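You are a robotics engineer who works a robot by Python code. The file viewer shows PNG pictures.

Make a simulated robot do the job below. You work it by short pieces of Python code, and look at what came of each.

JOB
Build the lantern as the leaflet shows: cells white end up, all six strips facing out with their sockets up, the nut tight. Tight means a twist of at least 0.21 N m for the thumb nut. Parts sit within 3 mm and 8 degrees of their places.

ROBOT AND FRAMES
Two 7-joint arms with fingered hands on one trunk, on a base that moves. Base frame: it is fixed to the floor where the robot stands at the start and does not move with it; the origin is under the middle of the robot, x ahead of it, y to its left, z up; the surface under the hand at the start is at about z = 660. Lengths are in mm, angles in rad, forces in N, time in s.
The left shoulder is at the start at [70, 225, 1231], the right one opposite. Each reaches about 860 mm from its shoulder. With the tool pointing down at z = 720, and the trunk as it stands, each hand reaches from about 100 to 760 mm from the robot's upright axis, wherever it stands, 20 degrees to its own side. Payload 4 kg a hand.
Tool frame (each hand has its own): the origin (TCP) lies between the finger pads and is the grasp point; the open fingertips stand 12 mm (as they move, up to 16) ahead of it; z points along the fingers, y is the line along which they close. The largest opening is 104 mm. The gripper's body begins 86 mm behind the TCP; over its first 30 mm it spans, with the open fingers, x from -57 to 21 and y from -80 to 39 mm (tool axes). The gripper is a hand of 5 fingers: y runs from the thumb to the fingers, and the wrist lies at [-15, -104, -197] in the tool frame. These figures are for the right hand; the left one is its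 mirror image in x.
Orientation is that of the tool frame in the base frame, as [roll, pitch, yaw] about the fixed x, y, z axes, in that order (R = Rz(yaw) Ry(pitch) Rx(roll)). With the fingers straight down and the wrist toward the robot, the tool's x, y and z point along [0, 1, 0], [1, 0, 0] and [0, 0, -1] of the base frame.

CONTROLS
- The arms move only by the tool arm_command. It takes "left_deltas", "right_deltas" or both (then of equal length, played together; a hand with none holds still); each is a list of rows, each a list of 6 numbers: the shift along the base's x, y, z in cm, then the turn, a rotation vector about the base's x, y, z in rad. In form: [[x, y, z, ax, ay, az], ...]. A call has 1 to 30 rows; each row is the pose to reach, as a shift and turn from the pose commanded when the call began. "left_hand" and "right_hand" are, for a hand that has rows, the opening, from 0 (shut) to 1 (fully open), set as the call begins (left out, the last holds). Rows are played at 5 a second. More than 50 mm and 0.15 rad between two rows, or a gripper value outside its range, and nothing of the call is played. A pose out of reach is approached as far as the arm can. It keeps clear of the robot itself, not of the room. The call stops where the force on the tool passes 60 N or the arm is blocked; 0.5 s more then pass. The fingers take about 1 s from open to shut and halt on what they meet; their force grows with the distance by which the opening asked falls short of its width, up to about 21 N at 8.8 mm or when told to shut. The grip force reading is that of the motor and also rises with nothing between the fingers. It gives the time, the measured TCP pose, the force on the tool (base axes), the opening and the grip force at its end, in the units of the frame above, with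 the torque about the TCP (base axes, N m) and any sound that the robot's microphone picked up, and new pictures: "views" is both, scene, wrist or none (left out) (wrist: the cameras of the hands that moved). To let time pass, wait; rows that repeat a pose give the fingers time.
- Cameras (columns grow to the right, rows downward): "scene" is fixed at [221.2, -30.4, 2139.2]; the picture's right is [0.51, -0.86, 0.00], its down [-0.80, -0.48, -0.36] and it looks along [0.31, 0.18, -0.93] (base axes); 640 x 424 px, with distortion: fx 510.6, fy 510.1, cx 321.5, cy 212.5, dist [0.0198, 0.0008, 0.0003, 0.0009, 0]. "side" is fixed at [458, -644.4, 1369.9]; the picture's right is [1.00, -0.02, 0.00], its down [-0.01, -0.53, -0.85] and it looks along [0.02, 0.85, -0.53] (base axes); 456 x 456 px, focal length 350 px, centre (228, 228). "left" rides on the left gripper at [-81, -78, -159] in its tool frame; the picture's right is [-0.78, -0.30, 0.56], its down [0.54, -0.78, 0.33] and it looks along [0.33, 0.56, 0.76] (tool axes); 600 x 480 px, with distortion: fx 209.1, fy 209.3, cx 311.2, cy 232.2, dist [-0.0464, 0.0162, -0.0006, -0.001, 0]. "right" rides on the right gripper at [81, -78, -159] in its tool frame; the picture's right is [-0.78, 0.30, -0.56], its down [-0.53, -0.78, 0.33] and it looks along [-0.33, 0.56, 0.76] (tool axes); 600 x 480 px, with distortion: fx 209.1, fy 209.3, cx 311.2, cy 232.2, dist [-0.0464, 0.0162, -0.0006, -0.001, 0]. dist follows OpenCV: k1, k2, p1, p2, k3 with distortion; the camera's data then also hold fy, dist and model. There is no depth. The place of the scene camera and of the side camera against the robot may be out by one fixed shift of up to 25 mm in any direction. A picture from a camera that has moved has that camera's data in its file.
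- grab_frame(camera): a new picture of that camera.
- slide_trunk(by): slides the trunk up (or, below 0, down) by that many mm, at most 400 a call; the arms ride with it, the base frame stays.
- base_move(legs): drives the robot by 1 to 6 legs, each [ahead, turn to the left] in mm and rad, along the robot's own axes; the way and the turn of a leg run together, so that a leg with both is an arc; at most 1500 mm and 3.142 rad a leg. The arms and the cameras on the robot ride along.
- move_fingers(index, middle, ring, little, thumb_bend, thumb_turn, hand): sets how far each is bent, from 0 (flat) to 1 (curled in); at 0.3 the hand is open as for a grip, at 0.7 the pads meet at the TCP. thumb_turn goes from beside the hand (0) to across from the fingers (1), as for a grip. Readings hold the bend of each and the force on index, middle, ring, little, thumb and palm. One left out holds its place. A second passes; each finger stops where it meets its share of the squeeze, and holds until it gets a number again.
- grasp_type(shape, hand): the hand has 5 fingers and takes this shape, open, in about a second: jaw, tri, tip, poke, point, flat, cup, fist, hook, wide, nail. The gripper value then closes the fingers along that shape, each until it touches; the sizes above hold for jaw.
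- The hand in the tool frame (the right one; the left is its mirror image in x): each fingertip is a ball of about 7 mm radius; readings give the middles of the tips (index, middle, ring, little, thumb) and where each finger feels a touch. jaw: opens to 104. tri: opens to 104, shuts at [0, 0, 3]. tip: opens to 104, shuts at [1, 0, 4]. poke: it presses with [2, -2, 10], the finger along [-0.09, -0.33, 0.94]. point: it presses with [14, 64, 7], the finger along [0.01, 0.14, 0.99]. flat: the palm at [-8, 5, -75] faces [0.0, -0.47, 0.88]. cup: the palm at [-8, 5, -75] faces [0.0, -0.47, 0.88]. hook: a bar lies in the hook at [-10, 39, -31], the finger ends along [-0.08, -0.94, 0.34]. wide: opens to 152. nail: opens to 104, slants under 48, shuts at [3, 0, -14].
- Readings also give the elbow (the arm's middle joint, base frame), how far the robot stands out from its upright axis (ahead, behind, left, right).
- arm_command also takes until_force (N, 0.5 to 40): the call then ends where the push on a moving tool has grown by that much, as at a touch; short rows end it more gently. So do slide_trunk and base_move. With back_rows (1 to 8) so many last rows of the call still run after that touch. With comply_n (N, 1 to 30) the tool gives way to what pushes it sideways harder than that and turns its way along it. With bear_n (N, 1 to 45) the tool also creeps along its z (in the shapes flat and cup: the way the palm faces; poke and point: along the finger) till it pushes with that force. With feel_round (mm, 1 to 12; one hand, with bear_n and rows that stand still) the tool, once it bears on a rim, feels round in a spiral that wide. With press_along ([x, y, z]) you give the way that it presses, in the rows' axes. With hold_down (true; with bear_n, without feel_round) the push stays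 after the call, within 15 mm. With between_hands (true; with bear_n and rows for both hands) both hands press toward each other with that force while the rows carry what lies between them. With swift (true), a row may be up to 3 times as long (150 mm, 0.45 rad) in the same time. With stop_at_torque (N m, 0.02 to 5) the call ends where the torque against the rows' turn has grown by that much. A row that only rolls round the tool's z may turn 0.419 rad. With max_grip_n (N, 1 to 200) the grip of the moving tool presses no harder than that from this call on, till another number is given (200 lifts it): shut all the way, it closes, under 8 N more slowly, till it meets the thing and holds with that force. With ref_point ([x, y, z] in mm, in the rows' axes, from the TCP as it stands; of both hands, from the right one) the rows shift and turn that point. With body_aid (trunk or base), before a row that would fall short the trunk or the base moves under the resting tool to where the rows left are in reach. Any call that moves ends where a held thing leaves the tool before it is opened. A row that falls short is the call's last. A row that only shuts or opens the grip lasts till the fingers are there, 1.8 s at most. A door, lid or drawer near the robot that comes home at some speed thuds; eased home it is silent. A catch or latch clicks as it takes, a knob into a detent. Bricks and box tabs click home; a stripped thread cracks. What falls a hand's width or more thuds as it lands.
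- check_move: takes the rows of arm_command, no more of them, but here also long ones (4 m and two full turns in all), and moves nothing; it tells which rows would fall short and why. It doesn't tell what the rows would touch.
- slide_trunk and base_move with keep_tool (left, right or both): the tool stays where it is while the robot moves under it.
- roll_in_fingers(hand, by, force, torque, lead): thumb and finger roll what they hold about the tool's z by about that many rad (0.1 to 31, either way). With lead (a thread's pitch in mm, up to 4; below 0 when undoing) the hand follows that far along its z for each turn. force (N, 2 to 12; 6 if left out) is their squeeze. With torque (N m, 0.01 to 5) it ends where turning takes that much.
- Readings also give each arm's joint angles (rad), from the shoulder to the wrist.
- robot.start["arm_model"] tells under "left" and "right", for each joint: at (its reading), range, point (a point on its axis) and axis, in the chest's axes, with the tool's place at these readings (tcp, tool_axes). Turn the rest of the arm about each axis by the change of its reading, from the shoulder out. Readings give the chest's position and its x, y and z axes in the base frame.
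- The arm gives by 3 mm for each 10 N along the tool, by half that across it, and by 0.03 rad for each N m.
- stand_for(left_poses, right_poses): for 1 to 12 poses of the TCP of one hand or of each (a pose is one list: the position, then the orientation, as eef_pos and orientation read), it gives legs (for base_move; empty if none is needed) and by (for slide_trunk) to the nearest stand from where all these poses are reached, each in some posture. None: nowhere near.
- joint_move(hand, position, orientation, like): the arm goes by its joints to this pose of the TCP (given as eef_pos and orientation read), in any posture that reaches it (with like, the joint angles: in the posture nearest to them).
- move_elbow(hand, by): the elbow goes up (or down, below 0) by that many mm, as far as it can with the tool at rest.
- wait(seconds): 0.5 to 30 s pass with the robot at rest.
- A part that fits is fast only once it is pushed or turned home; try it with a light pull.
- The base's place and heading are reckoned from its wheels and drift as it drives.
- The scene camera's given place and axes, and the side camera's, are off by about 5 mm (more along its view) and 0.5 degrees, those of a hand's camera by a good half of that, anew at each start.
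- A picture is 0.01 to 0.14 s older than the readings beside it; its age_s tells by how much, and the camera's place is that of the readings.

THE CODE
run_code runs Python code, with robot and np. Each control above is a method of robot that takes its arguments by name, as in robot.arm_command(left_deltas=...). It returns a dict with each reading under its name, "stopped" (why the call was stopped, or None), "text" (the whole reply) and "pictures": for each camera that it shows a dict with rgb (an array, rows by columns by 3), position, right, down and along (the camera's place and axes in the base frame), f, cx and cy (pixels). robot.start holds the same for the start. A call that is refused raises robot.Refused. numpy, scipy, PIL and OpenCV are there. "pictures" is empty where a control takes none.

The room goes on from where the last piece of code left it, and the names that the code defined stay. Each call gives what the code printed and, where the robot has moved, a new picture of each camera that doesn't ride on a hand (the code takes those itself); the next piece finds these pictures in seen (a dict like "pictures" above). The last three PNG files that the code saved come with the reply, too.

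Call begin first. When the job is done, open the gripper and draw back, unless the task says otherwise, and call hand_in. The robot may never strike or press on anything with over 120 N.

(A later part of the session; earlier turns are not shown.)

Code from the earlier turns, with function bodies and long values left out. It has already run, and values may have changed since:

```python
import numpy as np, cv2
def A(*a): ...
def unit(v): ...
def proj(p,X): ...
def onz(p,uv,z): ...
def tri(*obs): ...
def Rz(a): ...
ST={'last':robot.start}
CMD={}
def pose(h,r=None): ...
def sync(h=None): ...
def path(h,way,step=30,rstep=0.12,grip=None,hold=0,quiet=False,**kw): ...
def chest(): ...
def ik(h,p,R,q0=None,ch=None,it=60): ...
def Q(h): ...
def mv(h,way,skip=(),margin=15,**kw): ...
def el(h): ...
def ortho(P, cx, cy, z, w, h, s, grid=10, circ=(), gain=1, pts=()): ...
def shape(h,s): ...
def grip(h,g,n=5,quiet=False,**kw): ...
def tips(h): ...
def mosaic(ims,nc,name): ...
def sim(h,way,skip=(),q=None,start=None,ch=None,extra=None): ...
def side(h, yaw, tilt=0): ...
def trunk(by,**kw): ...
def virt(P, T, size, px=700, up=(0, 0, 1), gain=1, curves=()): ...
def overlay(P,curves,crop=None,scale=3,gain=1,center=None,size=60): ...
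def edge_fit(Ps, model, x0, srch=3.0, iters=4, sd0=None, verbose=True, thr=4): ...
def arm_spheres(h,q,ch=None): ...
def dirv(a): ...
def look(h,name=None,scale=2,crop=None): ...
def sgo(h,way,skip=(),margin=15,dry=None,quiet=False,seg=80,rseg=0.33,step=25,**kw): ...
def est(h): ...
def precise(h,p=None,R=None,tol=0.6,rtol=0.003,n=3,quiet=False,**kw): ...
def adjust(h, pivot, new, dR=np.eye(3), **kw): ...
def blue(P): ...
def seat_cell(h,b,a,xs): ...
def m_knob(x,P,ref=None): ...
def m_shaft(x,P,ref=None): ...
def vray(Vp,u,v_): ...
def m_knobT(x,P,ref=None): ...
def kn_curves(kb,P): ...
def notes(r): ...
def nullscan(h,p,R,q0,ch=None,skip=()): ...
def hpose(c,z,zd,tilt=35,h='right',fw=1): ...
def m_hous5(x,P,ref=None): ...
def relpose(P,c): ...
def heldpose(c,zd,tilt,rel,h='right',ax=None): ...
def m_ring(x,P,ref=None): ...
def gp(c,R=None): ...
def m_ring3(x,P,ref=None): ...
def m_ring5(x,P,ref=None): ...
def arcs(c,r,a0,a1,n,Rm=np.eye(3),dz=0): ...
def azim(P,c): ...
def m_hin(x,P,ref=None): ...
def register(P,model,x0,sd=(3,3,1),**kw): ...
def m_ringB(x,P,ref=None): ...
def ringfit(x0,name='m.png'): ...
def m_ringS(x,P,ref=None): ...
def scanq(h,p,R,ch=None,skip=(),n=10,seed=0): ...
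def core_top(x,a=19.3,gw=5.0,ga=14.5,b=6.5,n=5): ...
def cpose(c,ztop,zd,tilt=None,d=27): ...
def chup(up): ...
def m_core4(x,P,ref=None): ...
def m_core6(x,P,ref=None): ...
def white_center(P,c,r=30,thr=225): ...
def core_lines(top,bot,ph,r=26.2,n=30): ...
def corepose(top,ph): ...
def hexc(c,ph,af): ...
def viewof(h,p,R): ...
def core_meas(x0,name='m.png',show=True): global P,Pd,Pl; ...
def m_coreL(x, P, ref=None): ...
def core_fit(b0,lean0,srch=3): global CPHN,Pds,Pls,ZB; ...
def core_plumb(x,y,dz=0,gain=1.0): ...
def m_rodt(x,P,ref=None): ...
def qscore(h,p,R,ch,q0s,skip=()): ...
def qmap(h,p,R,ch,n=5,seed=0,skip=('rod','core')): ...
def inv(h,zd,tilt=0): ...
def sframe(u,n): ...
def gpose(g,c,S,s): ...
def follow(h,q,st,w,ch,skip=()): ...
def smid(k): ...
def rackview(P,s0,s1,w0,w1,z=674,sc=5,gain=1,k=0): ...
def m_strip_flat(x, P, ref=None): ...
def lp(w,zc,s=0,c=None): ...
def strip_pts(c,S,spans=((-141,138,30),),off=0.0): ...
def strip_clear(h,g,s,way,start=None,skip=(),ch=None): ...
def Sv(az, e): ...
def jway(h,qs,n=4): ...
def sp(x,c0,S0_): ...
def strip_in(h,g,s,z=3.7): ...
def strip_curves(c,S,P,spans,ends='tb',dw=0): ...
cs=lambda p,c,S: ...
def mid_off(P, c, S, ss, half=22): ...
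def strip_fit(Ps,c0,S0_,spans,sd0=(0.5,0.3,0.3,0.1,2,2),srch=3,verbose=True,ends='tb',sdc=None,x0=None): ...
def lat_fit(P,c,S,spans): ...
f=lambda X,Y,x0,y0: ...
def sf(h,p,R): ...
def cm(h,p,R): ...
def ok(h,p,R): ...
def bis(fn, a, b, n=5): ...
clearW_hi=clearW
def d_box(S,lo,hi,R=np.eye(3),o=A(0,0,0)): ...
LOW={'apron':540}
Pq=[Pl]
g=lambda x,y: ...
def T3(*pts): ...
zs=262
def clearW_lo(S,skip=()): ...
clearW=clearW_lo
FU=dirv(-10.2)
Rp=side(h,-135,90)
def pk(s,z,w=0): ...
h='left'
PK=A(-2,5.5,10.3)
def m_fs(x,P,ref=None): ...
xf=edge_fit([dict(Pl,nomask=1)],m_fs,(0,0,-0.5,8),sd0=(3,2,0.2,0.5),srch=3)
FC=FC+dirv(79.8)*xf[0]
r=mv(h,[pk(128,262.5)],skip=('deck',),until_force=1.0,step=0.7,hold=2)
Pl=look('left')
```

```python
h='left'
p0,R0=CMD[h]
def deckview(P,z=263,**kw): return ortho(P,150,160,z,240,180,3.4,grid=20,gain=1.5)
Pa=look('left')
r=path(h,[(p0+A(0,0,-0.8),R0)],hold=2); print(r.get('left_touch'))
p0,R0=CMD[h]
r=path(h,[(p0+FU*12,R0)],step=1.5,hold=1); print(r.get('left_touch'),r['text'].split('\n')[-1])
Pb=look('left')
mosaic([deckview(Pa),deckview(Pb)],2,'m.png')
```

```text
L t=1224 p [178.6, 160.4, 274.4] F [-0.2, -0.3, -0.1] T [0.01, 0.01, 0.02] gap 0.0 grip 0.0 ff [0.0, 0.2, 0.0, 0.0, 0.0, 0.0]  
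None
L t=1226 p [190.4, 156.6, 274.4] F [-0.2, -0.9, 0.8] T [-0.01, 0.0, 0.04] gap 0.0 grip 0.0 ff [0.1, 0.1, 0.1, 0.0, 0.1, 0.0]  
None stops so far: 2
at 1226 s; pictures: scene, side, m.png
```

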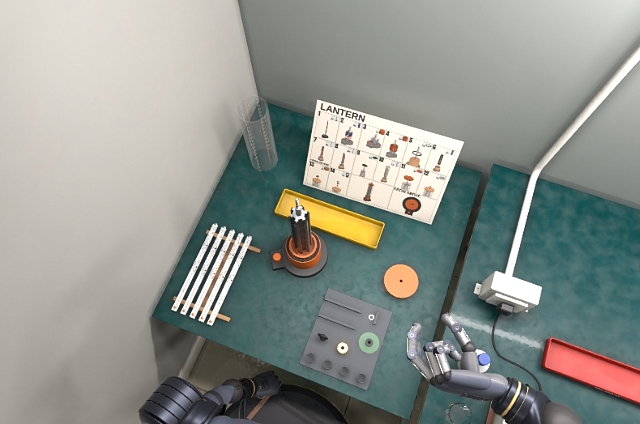

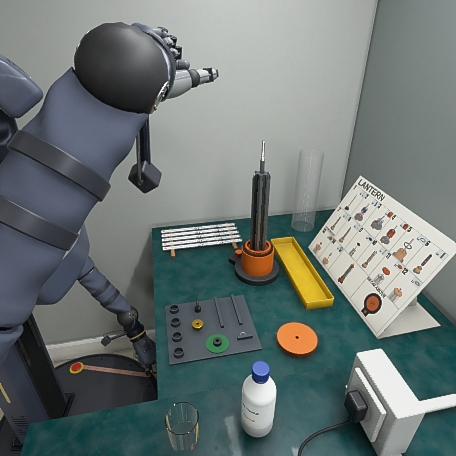

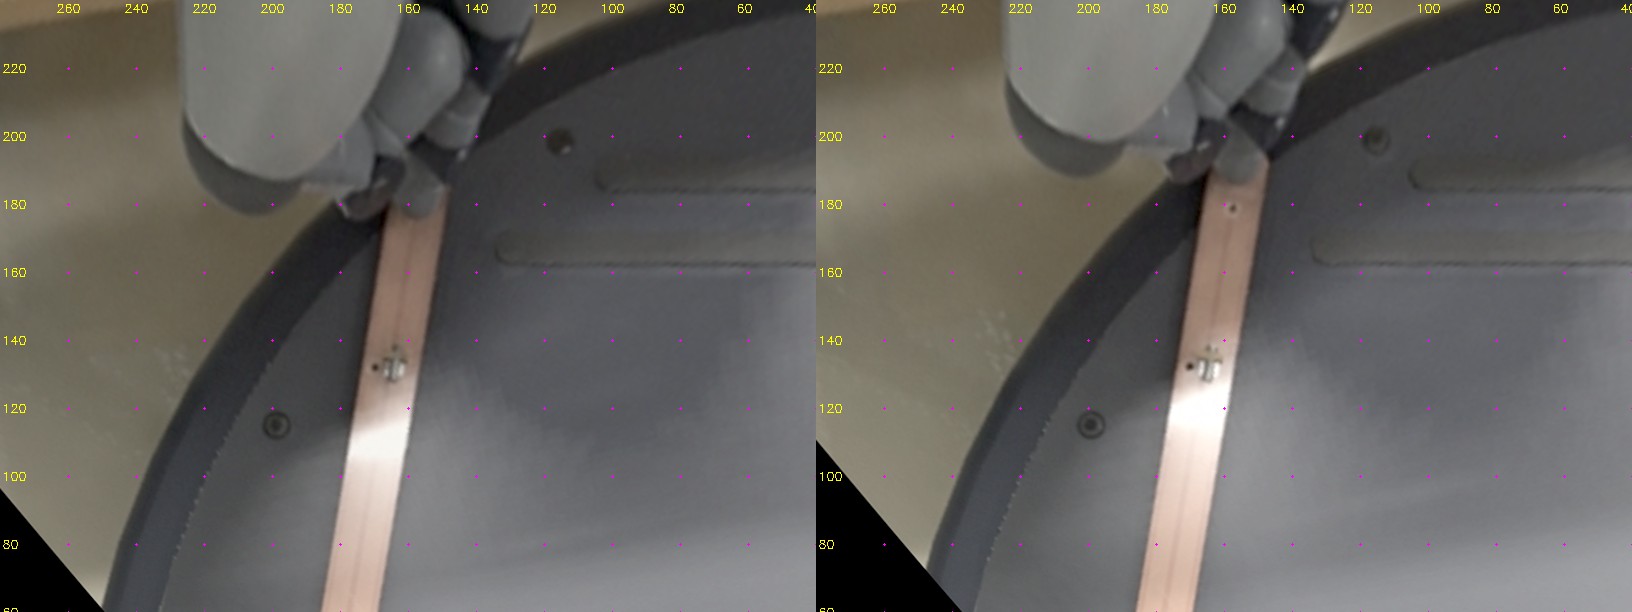

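```python
h='left'
sync(h); p0,R0=CMD[h]
path(h,[(p0+A(0,0,35),R0)],step=10,quiet=True)
HANG=(A(105,225,342),side(h,-140,90))
sgo(h,[HANG],margin=25)
shape(h,'tri'); grip(h,0.3,n=1,quiet=True)
print([round(clearW(arm_spheres(h,Q(h),chup(dz))[0])[0]) for dz in (0,60,120,200,300,360)])
trunk(1400-chest()[0][2]); sync('left'); sync('right')
sgo(h,[(A(220,230,790),side(h,-112,85)),(A(360,120,850),side(h,-95,80))],margin=30)
trunk(1230-chest()[0][2],keep_tool='left'); sync('left'); sync('right'); el(h)
clearW=clearW_hi
Pe=[look('left')]
sgo(h,[(A(385,110,775),side(h,-90,75))]); Pe.append(look('left'))
mosaic([virt(p,(391,68,690),80,700,gain=1.6)['rgb'] for p in Pe],2,'m.png')
```

```text
L t=1230 p [104.9, 227.3, 341.4] F [-0.1, 0.1, 0.1] T [0.0, 0.03, 0.0] gap 0.0 grip 0.1 ff [0.0, 0.1, 0.0, 0.1, 0.0, 0.1]  
  q [-0.731  0.361 -0.157  1.424  1.534 -0.431 -1.85 ] elbow [-121.7, 340.6, 796.8] out [461.0, 270.0, 404.0, 580.0] chest z 1040.8 clear (np.float64(70.64025790140806), 'deck')
[69, 73, 73, 58, 61, 73]
trunk [0.6, -0.4, 1400.0] None
L t=1244 p [361.7, 119.3, 853.6] F [0.0, 0.8, 1.2] T [0.03, 0.0, 0.0] gap 32.6 grip 0.2 ff [0.0, 0.0, 0.0, 0.0, 0.0, 0.0]  
  q [-0.374  0.159 -0.278  1.897  0.044 -0.827  0.281] elbow [-31.4, 271.2, 1086.3] out [461.0, 270.0, 333.0, 580.0] chest z 1399.1 clear (np.float64(105.24300238467825), 'column')
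trunk [-0.3, -0.4, 1231.2] None
  q [-0.284  0.154 -0.269  2.398  0.063 -1.414  0.305] elbow [-3.6, 270.4, 911.6] out [461.0, 270.0, 331.0, 580.0] chest z 1231.2 clear (np.float64(110.0335662243111), 'column')
L t=1249 p [384.6, 110.6, 773.4] F [-0.9, 0.4, 0.4] T [-0.01, 0.03, -0.01] gap 32.6 grip 0.0 ff [0.0, 0.0, 0.0, 0.0, 0.0, 0.1]  
  q [-0.288  0.216 -0.321  2.126  0.059 -1.1    0.489] elbow [-3.2, 289.9, 917.0] out [461.0, 270.0, 355.0, 579.0] chest z 1231.6 clear (np.float64(54.40564176990198), 'eye')
at 1249 s; pictures: scene, side, m.png
```

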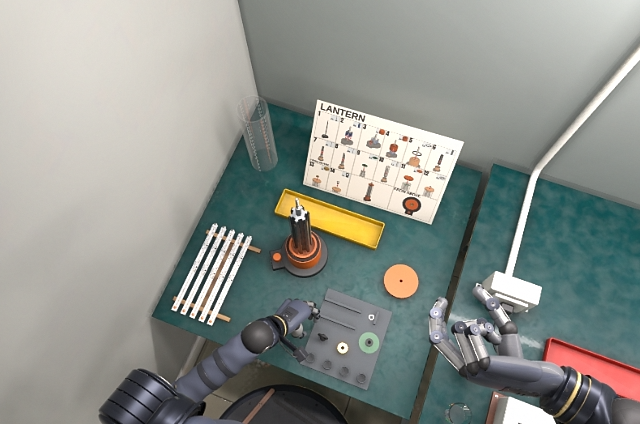

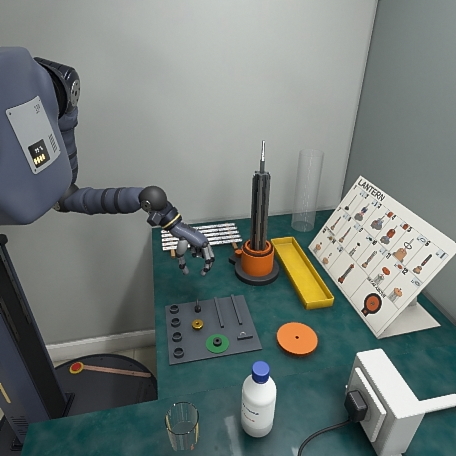

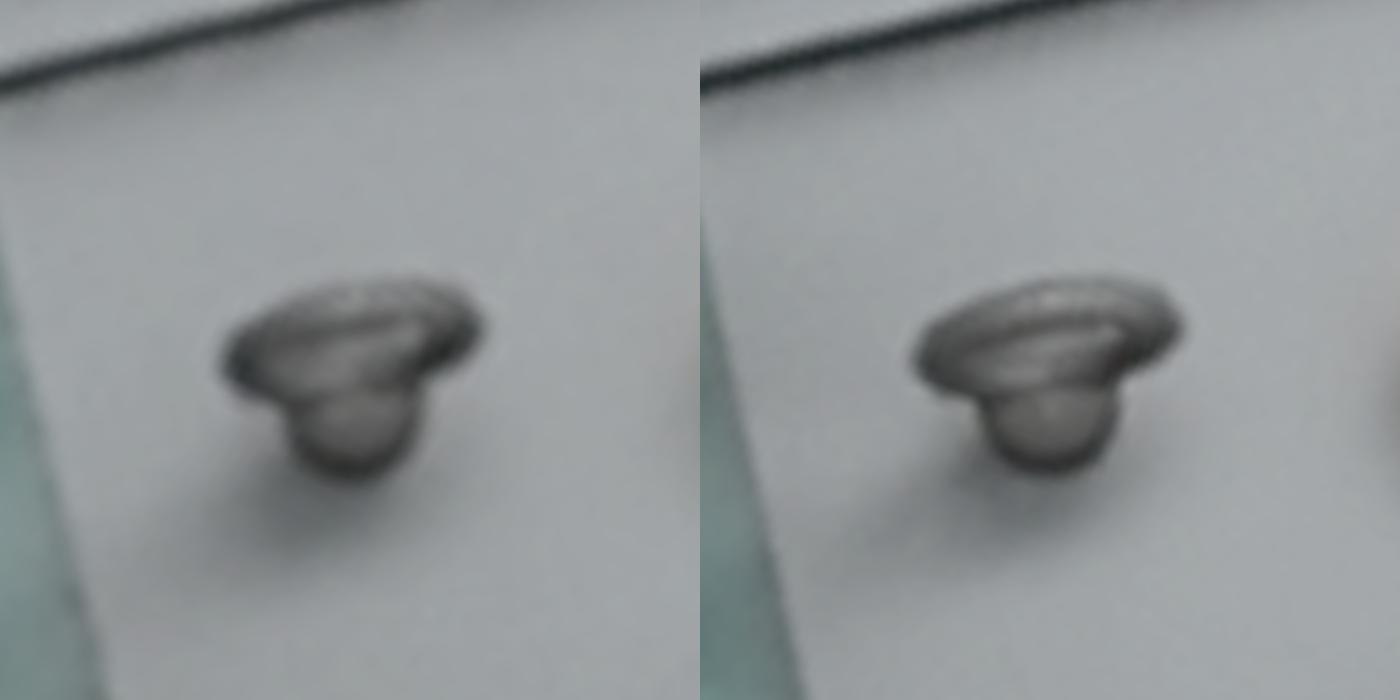

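```python
import inspect
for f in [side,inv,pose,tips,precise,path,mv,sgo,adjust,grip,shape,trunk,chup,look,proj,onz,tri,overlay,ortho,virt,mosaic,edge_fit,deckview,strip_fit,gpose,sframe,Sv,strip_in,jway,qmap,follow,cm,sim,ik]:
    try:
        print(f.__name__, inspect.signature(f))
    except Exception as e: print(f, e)
print(pose('left'), pose('right'), chest())
```

```text
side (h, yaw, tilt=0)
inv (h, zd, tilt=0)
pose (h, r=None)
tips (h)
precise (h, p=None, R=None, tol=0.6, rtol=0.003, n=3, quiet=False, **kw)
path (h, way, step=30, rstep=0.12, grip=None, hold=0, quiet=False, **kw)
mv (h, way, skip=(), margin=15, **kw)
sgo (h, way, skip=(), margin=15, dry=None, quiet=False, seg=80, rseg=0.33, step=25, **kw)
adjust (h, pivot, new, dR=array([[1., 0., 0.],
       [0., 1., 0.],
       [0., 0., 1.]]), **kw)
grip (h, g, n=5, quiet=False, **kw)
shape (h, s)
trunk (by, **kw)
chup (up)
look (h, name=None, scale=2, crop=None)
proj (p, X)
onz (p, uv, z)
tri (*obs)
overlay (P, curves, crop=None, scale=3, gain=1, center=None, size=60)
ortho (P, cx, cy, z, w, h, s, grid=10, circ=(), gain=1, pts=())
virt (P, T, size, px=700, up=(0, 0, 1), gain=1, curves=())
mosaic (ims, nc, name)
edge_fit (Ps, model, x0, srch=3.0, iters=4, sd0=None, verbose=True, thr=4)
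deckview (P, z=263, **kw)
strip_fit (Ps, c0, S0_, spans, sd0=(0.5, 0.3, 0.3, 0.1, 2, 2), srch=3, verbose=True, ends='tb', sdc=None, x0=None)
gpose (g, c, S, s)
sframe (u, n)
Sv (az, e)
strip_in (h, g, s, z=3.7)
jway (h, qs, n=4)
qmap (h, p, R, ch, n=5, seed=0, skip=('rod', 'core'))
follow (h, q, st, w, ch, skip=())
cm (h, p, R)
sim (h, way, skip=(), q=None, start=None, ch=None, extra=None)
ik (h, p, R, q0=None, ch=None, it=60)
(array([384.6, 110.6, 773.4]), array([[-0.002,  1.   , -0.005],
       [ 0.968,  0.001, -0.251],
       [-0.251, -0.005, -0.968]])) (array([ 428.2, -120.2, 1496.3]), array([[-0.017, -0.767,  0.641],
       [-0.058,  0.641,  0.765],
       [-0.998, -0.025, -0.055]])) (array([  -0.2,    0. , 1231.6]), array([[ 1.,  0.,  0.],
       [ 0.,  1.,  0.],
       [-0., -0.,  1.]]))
at 1249 s; pictures: none, as the robot has not moved
```

```python
import cv2
from PIL import Image
print([ (p['h'],p['position'].round()) for p in Pe])
Pn=look('left'); Ps_=look('side'); Pc_=look('scene')
ims=[virt(p,(391,68,690),80,px=500,gain=1.6)['rgb'] for p in Pe+[Pn,Ps_,Pc_]]
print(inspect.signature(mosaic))
mosaic(ims,3,'a.png')
Image.fromarray(cv2.resize(Pc_['rgb'],None,fx=2,fy=2,interpolation=cv2.INTER_CUBIC)).save('b.png')
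```

```text
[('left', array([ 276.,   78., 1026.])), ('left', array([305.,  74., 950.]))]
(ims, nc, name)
at 1249 s; pictures: a.png, b.png
```

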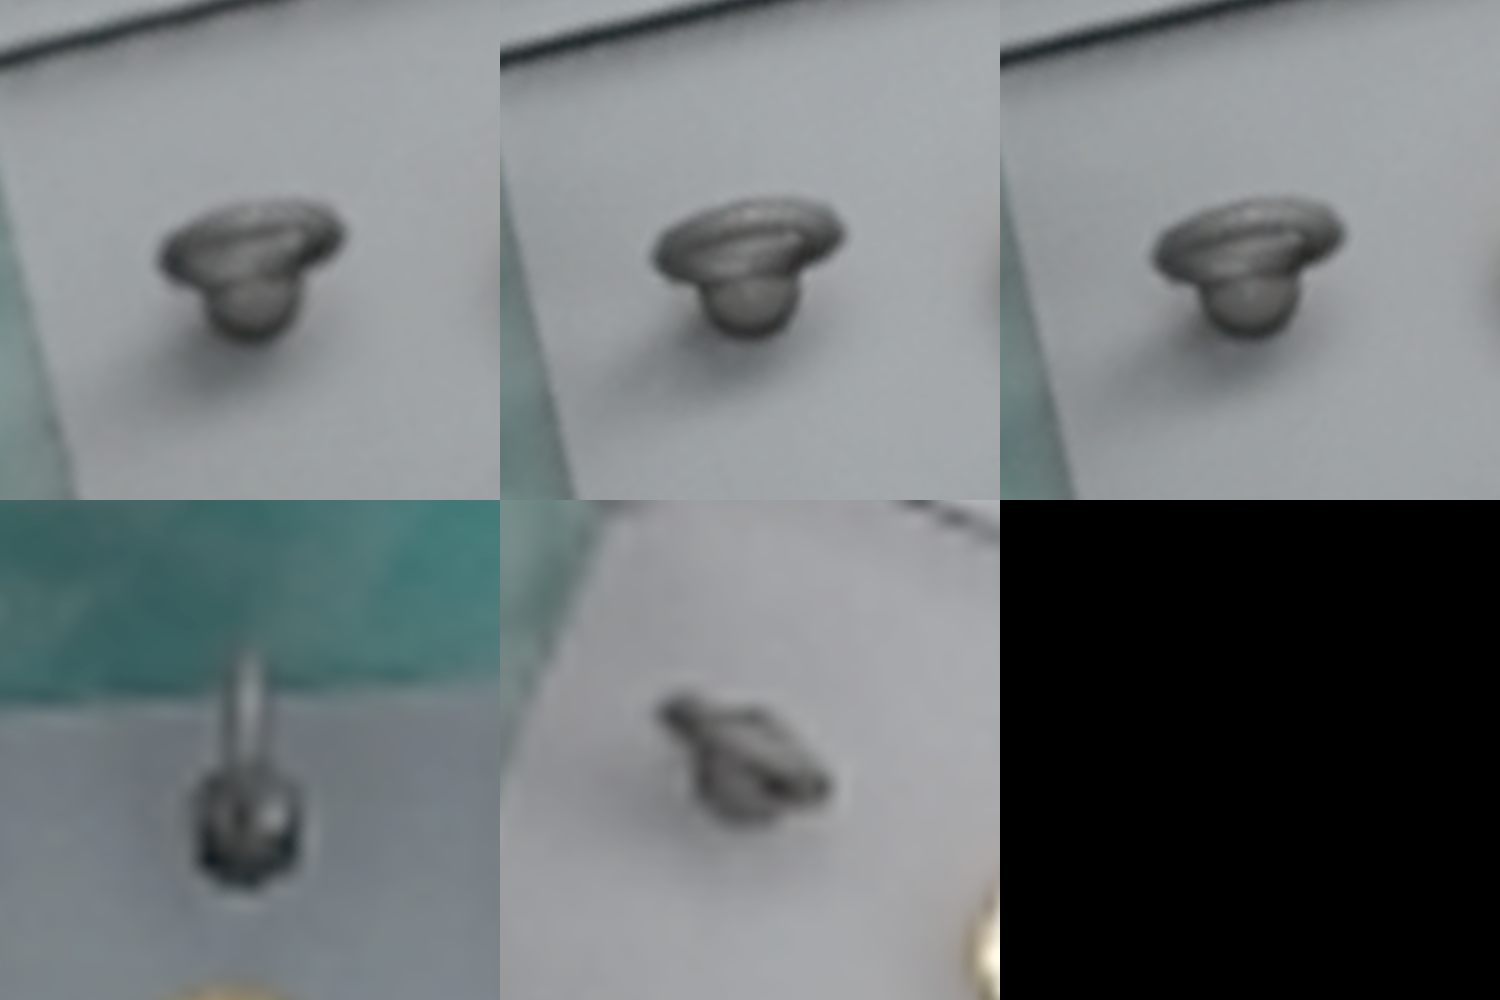

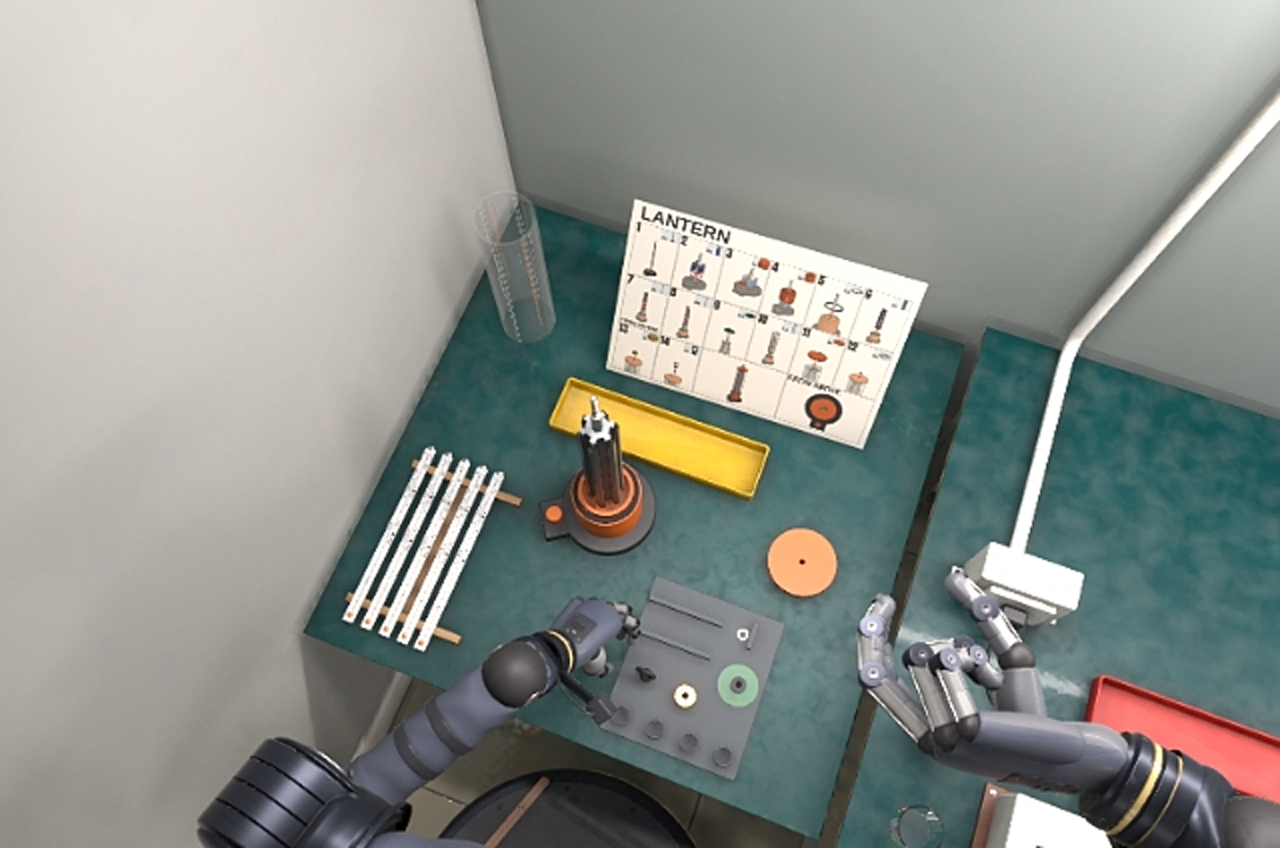

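```python
def m_eye(x,P,ref=None):
    cx,cy,cz,ph,Rm,r,rc=x[:7]
    off=A(0,0,0.)
    if P['h']=='side': off=A(x[7],0,0)
    if P['h']=='scene': off=A(x[8],x[9],0)
    c=A(cx,cy,cz)+off; e=dirv(ph); up=A(0,0,1.)
    th=np.radians(np.linspace(-25,205,40))
    C=c+Rm*(np.cos(th)[:,None]*e+np.sin(th)[:,None]*up); T=-np.sin(th)[:,None]*e+np.cos(th)[:,None]*up
    V=C-P['position']; N=np.cross(T,V); N/=np.linalg.norm(N,axis=1)[:,None]
    sg=np.sign(((C-c)*N).sum(1).sum()); N*=sg
    out=[]
    if P['h']=='side':
        th2=np.radians(np.linspace(90,200,12)); C2=c+Rm*(np.cos(th2)[:,None]*e+np.sin(th2)[:,None]*up)
        nn=np.cross(e,up); out+= [C2[:8]+r*nn,C2[:8]-r*nn]
        # top cap
        v=unit(c-P['position']); w=unit(up-v*(up@v)); out.append(c+w*(Rm+r)+np.linspace(-1,1,4)[:,None]*nn)
    else: out.append(C+r*N)
    az=np.degrees(np.arctan2(*(P['position']-c)[1::-1]))
    a=np.radians(az+np.linspace(-70,70,16))
    out.append(np.c_[c[0]+rc*np.cos(a),c[1]+rc*np.sin(a),np.full(16,666.5)])
    return out
Pv=[dict(p,nomask=1) for p in Pe+[Ps_,Pc_]]
x0=A(391,68,693,100,12.5,2.8,7.5,0,0,0)
xe=edge_fit(Pv,m_eye,x0,srch=3,iters=6,sd0=(5,5,5,10,2,1,1,1,1.5,1.5))
mosaic([virt(p,(391,68,690),60,px=500,gain=1.6,curves=m_eye(xe,p))['rgb'] for p in Pv],2,'a.png')
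```

```text
fit [390.86  68.12 692.35  95.77  11.69   3.27   8.73  -0.26  -0.79  -0.2 ] n 201 med px 0.20
at 1249 s; pictures: a.png
```

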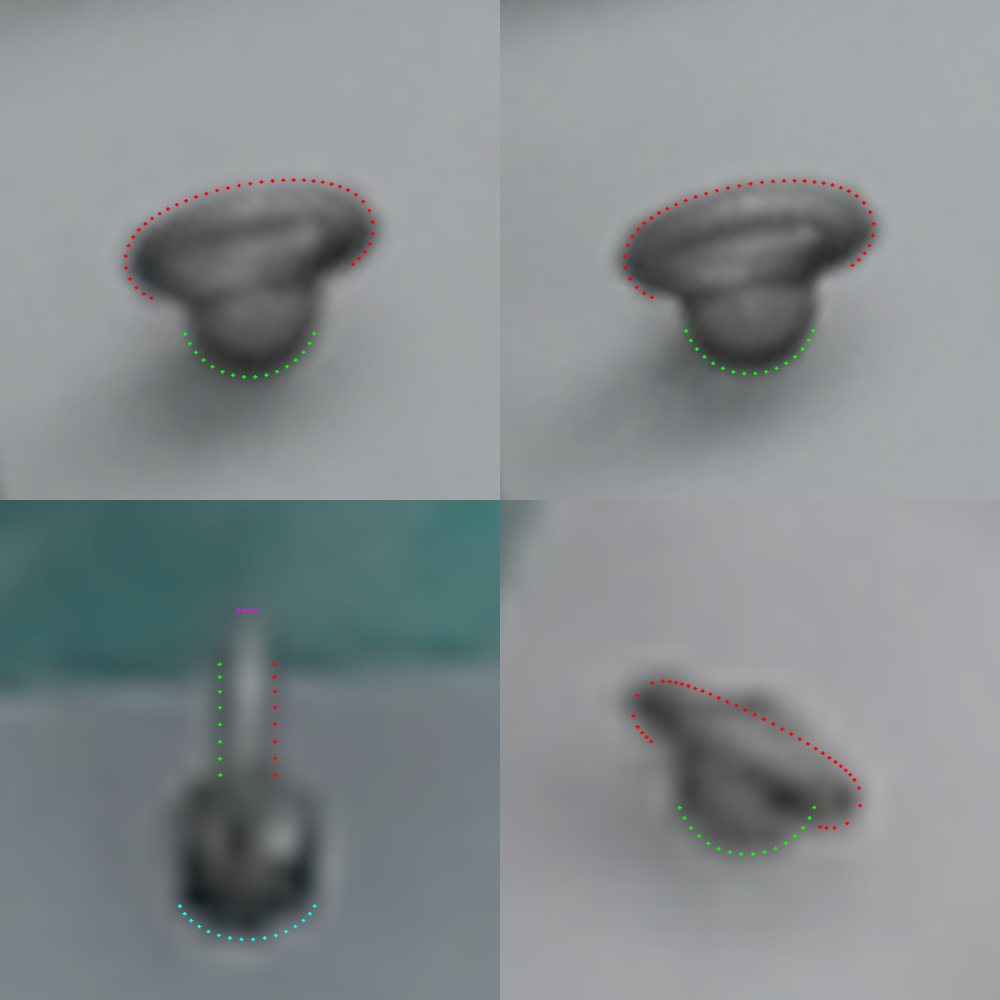

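```python
clearW=clearW_hi
EN=A(390.9,68.1,692.4); ENPH=95.8
Ren=side('left',ENPH-180,90)
print(Ren.round(2))
sgo('left',[(A(388,90,765),side('left',-86,84)),(A(EN[0],EN[1],735),Ren)],dry=(Q('left'),CMD['left'],None))
print(tips('left'))
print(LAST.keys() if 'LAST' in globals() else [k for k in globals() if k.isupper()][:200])
```

```text
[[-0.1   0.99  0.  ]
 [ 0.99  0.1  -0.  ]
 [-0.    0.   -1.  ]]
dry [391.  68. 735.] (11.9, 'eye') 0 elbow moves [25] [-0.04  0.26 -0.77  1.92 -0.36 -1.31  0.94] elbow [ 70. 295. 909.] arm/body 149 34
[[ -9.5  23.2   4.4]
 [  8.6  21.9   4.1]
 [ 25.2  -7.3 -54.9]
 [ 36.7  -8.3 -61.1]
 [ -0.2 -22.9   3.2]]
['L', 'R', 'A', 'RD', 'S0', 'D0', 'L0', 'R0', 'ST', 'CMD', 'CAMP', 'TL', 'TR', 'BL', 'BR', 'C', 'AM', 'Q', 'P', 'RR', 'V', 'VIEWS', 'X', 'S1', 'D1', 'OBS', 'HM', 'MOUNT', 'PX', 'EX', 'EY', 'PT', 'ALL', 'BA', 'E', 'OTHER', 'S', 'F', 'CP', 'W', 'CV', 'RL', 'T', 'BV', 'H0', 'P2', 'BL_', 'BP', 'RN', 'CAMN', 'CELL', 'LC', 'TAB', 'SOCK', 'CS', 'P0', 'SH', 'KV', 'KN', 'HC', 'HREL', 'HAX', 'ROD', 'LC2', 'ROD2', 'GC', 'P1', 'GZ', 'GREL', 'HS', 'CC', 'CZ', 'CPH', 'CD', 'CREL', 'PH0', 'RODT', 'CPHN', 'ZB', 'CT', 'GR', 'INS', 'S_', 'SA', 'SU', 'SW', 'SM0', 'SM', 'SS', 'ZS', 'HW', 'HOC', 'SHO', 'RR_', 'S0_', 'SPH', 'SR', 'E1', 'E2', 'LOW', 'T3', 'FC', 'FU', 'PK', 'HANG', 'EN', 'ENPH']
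at 1249 s; pictures: none, as the robot has not moved
```

```python
sgo('left',[(A(388,90,765),side('left',-86,84)),(A(EN[0],EN[1],735),Ren)],skip=('eye',))
precise('left',A(EN[0],EN[1]+0.4,720),Ren,skip=('eye',))
Pn=look('left'); Ps_=look('side')
def balls(h,which=(0,1,4)):
    pe,Re=est(h); T=tips(h); return [pe+Re@T[i] for i in which]
print(np.round(balls('left'),1))
xe2=edge_fit([dict(p,nomask=1) for p in Pe+[Pn,Ps_]],m_eye,xe,srch=2,iters=4,sd0=(5,5,5,10,2,1,1,1,1.5,1.5))
mosaic([virt(p,(391,68,700),110,px=700,gain=1.6,curves=m_eye(xe,p)+balls('left'))['rgb'] for p in [Pn,Ps_]],2,'a.png')
```

```text
L t=1252 p [390.3, 68.6, 735.5] F [0.0, 0.1, -0.8] T [-0.04, 0.01, -0.03] gap 32.6 grip 0.1 ff [0.0, 0.0, 0.0, 0.0, 0.1, 0.1]  
  q [-0.073  0.22  -0.731  1.923 -0.386 -1.307  0.899] elbow [62.2, 285.6, 905.3] out [461.0, 270.0, 354.0, 580.0] chest z 1231.4 clear (np.float64(11.990197683172784), 'eye')
precise left 2 [390.9  68.5 720. ] err [-0.6   1.18 -0.05] [-0.18 -0.18  0.12]
[[414.4  62.6 715.6]
 [411.2  80.5 715.9]
 [367.6  67.1 716.7]]
fit [390.22  68.12 693.42  95.94  11.97   3.04   8.45   0.78  -0.79  -0.2 ] n 198 med px 0.23
at 1255 s; pictures: scene, side, a.png
```

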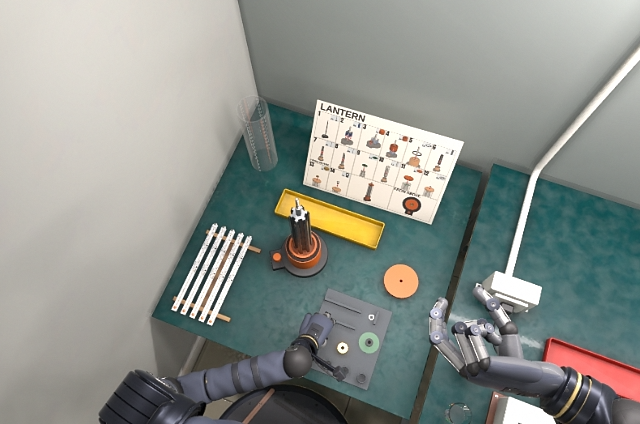

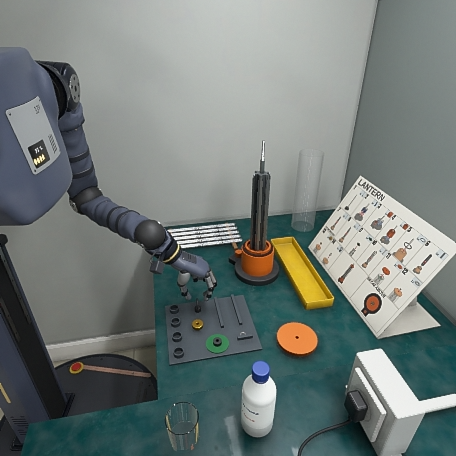

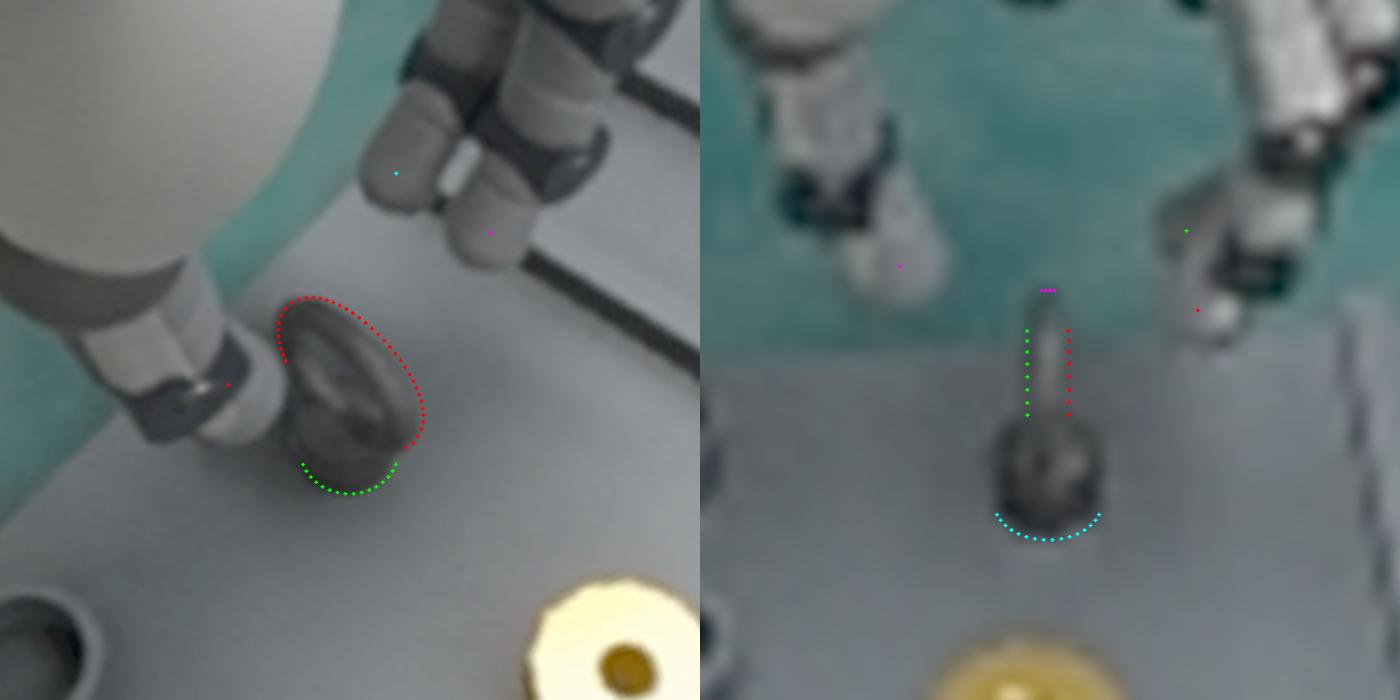

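```python
EN=A(390.5,68.1,693.0)
shape('left','tip'); grip('left',0.2,n=7,max_grip_n=4)
print(tips('left'))
T=tips('left'); mid=(T[0]+T[4])/2; print(mid)
tgt=EN+A(0,0,8.5)-Ren@A(mid[0],0,3.8)
print(tgt)
precise('left',tgt+A(0,0,14),Ren,skip=('eye',))
precise('left',tgt,Ren,skip=('eye',))
Pn=look('left'); Ps_=look('side')
print(np.round(balls('left',(0,4)),1))
mosaic([virt(p,(391,68,700),80,px=700,gain=1.6,curves=m_eye(xe2,p)+balls('left',(0,4)))['rgb'] for p in [Pn,Ps_]],2,'a.png')
```

```text
L t=1259 p [390.5, 69.5, 719.8] F [-0.8, 0.2, 0.8] T [0.04, 0.02, 0.02] gap 18.5 grip 0.1 ff [0.0, 0.1, 0.0, 0.0, 0.0, 0.0]  
[[ -0.5  16.3   5. ]
 [  9.   -4.4 -47. ]
 [ 25.2  -7.3 -54.9]
 [ 36.7  -8.3 -61.1]
 [  0.7 -18.3   3. ]]
[ 0.1 -1.   4. ]
[390.51   68.001 705.3  ]
precise left 2 [390.5  68.  719.3] err [ 0.14 -0.13 -0.13] [-0.43  0.27  0.06]
Traceback (most recent call last):
  File "code209", line 9, in <module>
    precise('left',tgt,Ren,skip=('eye',))
    ~~~~~~~^^^^^^^^^^^^^^^^^^^^^^^^^^^^^^
  File "code73", line 11, in precise
    if np.linalg.norm(p-CMD[h][0])>1e-6 or np.abs(R-CMD[h][1]).max()>1e-6: mv(h,(p,R),quiet=True,hold=1,**kw)
                                                                           ~~^^^^^^^^^^^^^^^^^^^^^^^^^^^^^^^^
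RuntimeError: CLEAR (2.3, 'mat')
at 1261 s; pictures: scene, side
```

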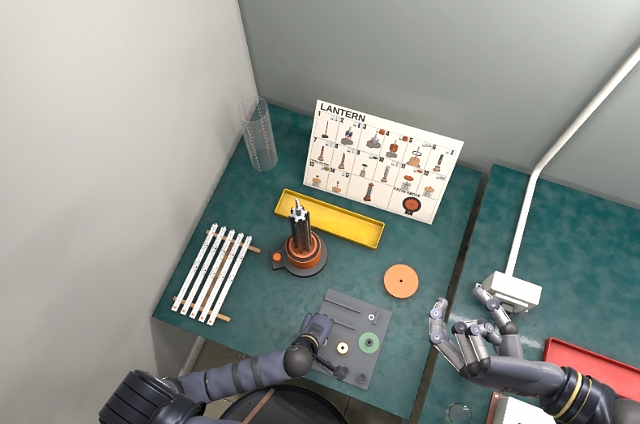

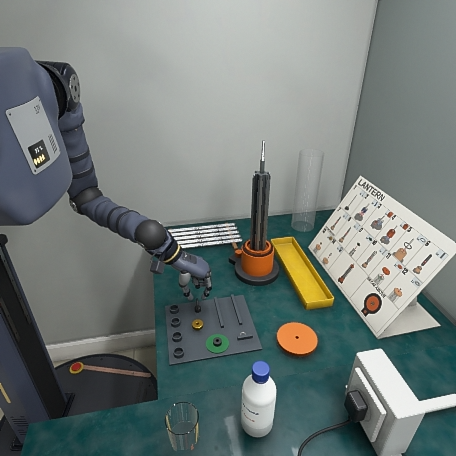

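```python
tgt=tgt+Ren[:,1]*0.6
precise('left',tgt,Ren,skip=('eye','mat'))
Pn=look('left'); Ps_=look('side')
print(np.round(balls('left',(0,4)),1))
mosaic([virt(p,(391,68,700),80,px=700,gain=1.6,curves=m_eye(xe2,p)+balls('left',(0,4)))['rgb'] for p in [Pn,Ps_]],2,'a.png')
```

```text
precise left 2 [391.1  68.1 705.3] err [ 0.1  -0.52 -1.09] [-0.15 -0.1   0.07]
[[407.5  68.7 699.2]
 [372.9  66.4 701.2]]
at 1264 s; pictures: scene, side, a.png
```

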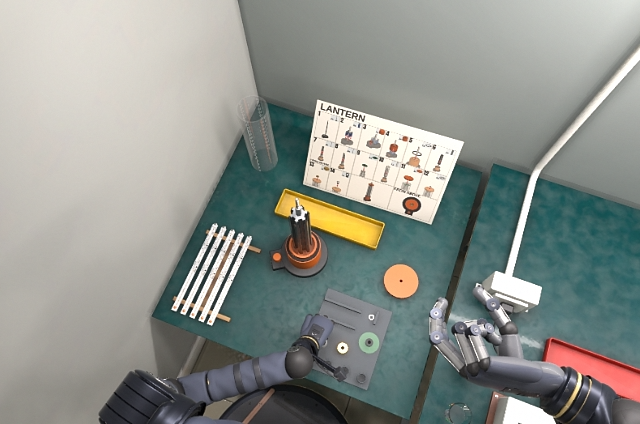

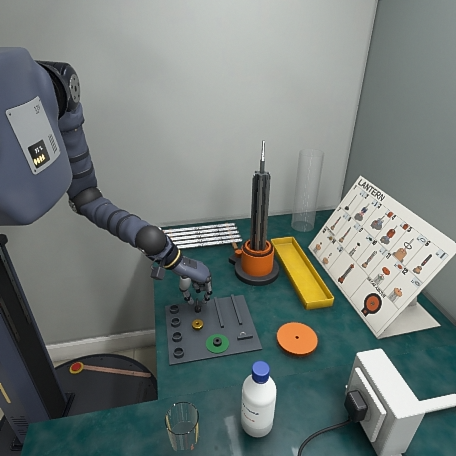

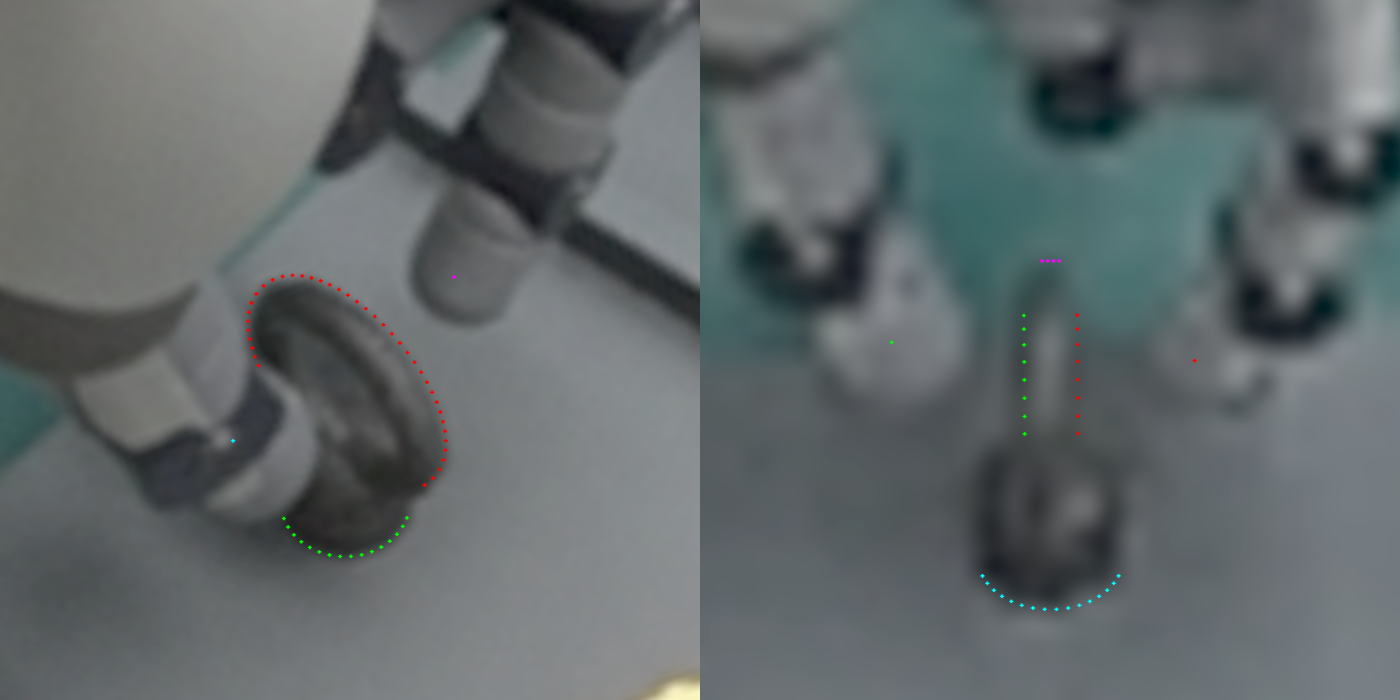

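```python
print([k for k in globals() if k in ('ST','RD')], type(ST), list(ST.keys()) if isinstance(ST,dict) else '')
pe,Re=CMD['left']; mv('left',(pe+A(0,0,1.5),Re),skip=('eye','mat'),hold=1,quiet=True)
r=grip('left',0.0,n=8,max_grip_n=4)
print(tips('left')); print(r['text'][:1500] if isinstance(r,dict) else r)
Pn=look('left'); Ps_=look('side')
mosaic([virt(p,(391,68,700),80,px=700,gain=1.6,curves=m_eye(xe2,p)+balls('left',(0,4)))['rgb'] for p in [Pn,Ps_]],2,'a.png')
```

```text
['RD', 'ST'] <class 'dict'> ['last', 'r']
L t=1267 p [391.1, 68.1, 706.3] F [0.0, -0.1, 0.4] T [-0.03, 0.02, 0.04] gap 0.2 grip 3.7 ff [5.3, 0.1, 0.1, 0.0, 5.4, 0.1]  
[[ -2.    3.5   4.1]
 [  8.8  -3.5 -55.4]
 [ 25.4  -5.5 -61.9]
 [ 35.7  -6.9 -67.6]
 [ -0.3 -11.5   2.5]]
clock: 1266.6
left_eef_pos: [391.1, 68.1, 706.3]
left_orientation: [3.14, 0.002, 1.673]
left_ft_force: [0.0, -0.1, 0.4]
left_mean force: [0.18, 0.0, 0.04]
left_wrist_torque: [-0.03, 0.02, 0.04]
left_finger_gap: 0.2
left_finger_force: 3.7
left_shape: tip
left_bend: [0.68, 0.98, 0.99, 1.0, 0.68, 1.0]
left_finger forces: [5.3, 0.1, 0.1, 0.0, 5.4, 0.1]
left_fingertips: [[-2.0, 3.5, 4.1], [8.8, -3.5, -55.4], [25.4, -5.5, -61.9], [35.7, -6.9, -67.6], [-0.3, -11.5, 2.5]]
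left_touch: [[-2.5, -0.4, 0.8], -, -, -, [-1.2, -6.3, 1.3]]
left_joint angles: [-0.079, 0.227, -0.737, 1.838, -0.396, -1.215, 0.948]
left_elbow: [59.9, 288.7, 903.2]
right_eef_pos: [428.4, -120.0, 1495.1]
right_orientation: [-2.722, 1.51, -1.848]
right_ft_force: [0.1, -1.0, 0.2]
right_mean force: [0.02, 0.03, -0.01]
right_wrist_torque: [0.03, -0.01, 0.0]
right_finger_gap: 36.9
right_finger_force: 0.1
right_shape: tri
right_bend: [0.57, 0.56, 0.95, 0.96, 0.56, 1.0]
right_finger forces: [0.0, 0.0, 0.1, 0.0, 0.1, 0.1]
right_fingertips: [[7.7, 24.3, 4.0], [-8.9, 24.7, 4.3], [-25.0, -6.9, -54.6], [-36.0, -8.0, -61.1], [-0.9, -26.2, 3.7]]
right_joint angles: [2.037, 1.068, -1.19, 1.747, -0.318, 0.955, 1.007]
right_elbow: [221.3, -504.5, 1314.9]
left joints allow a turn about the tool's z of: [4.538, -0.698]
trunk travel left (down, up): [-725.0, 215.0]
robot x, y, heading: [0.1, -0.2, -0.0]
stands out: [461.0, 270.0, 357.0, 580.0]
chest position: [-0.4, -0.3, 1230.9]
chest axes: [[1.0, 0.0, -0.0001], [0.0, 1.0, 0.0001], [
at 1267 s; pictures: scene, side, a.png
```

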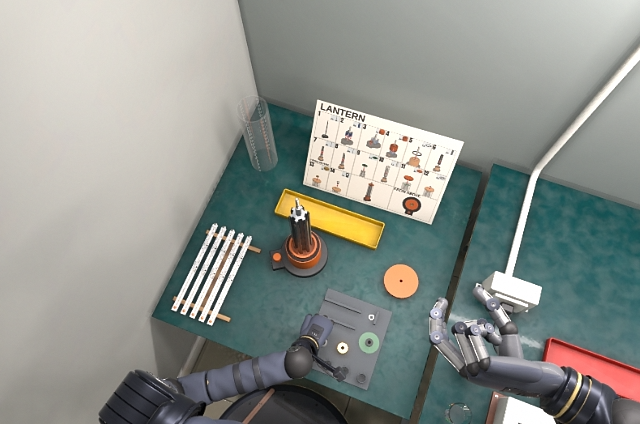

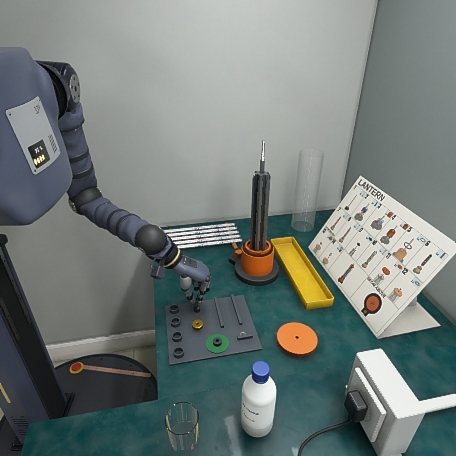

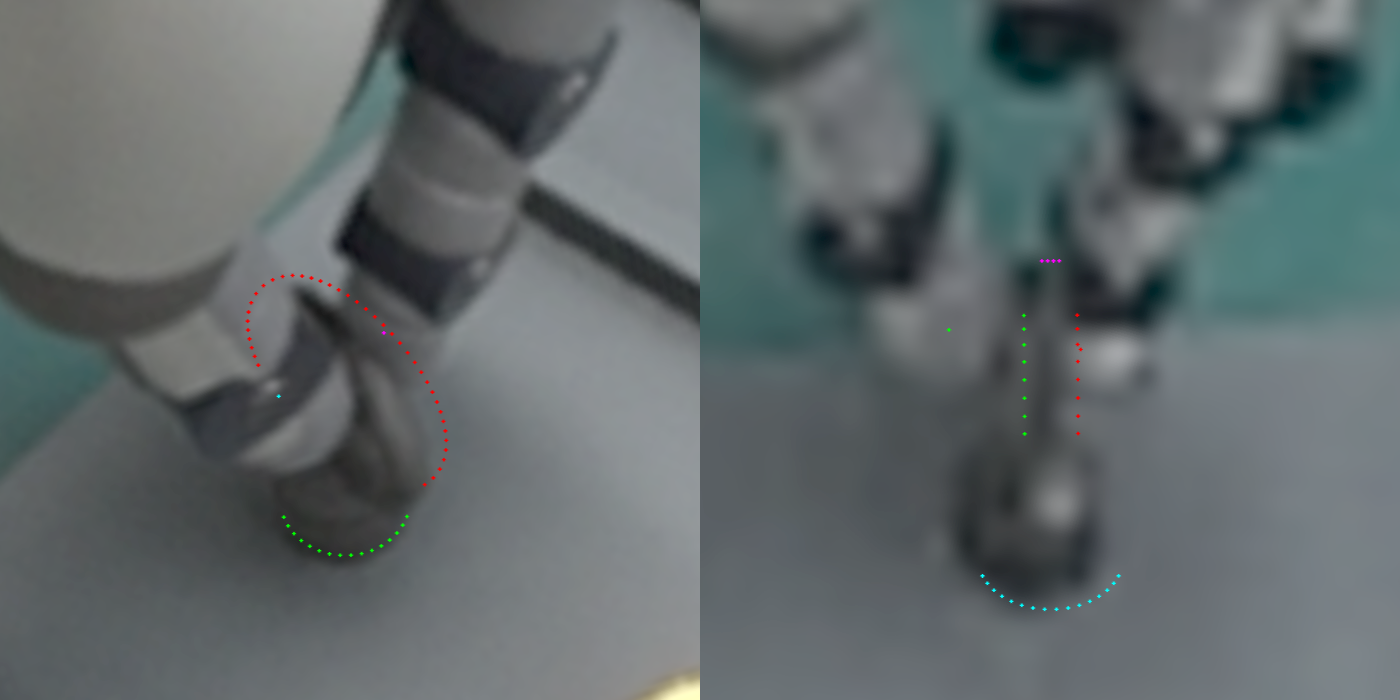

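```python
ENG=(est('left'))  # grasp pose, nut standing on the mat
print(ENG[0].round(1))
pe,Re=CMD['left']; r=mv('left',(pe+A(0,0,20),Re),skip=('eye','mat'),hold=3,step=5)
def touch(h):
    t=ST['r']['text']; 
    return [l for l in t.split('\n') if l.startswith(h+'_touch') or l.startswith(h+'_fingertips') or l.startswith(h+'_finger forces')]
print(touch('left'))
Pn=look('left'); Ps_=look('side')
xq=xe2.copy(); xq[2]+=20; xq[0]-=2.5
mosaic([virt(p,(391,68,712),80,px=700,gain=1.6,curves=m_eye(xq,p)[:-1]+balls('left',(0,4)))['rgb'] for p in [Pn,Ps_]],2,'a.png')
```

```text
[390.9  68.  706.1]
L t=1268 p [392.2, 68.5, 726.7] F [-0.8, -0.6, -0.1] T [-0.03, 0.02, 0.02] gap 0.2 grip 4.0 ff [5.5, 0.0, 0.0, 0.1, 5.4, 0.0]  
['left_finger forces: [5.5, 0.0, 0.0, 0.1, 5.4, 0.0]', 'left_fingertips: [[-2.0, 3.5, 4.1], [8.8, -3.5, -55.4], [25.4, -5.5, -61.9], [35.7, -6.9, -67.6], [0.3, -11.2, 3.9]]', 'left_touch: [[-1.3, 0.6, 1.1], -, -, -, [-0.9, -6.6, 1.8]]']
at 1268 s; pictures: scene, side, a.png
```

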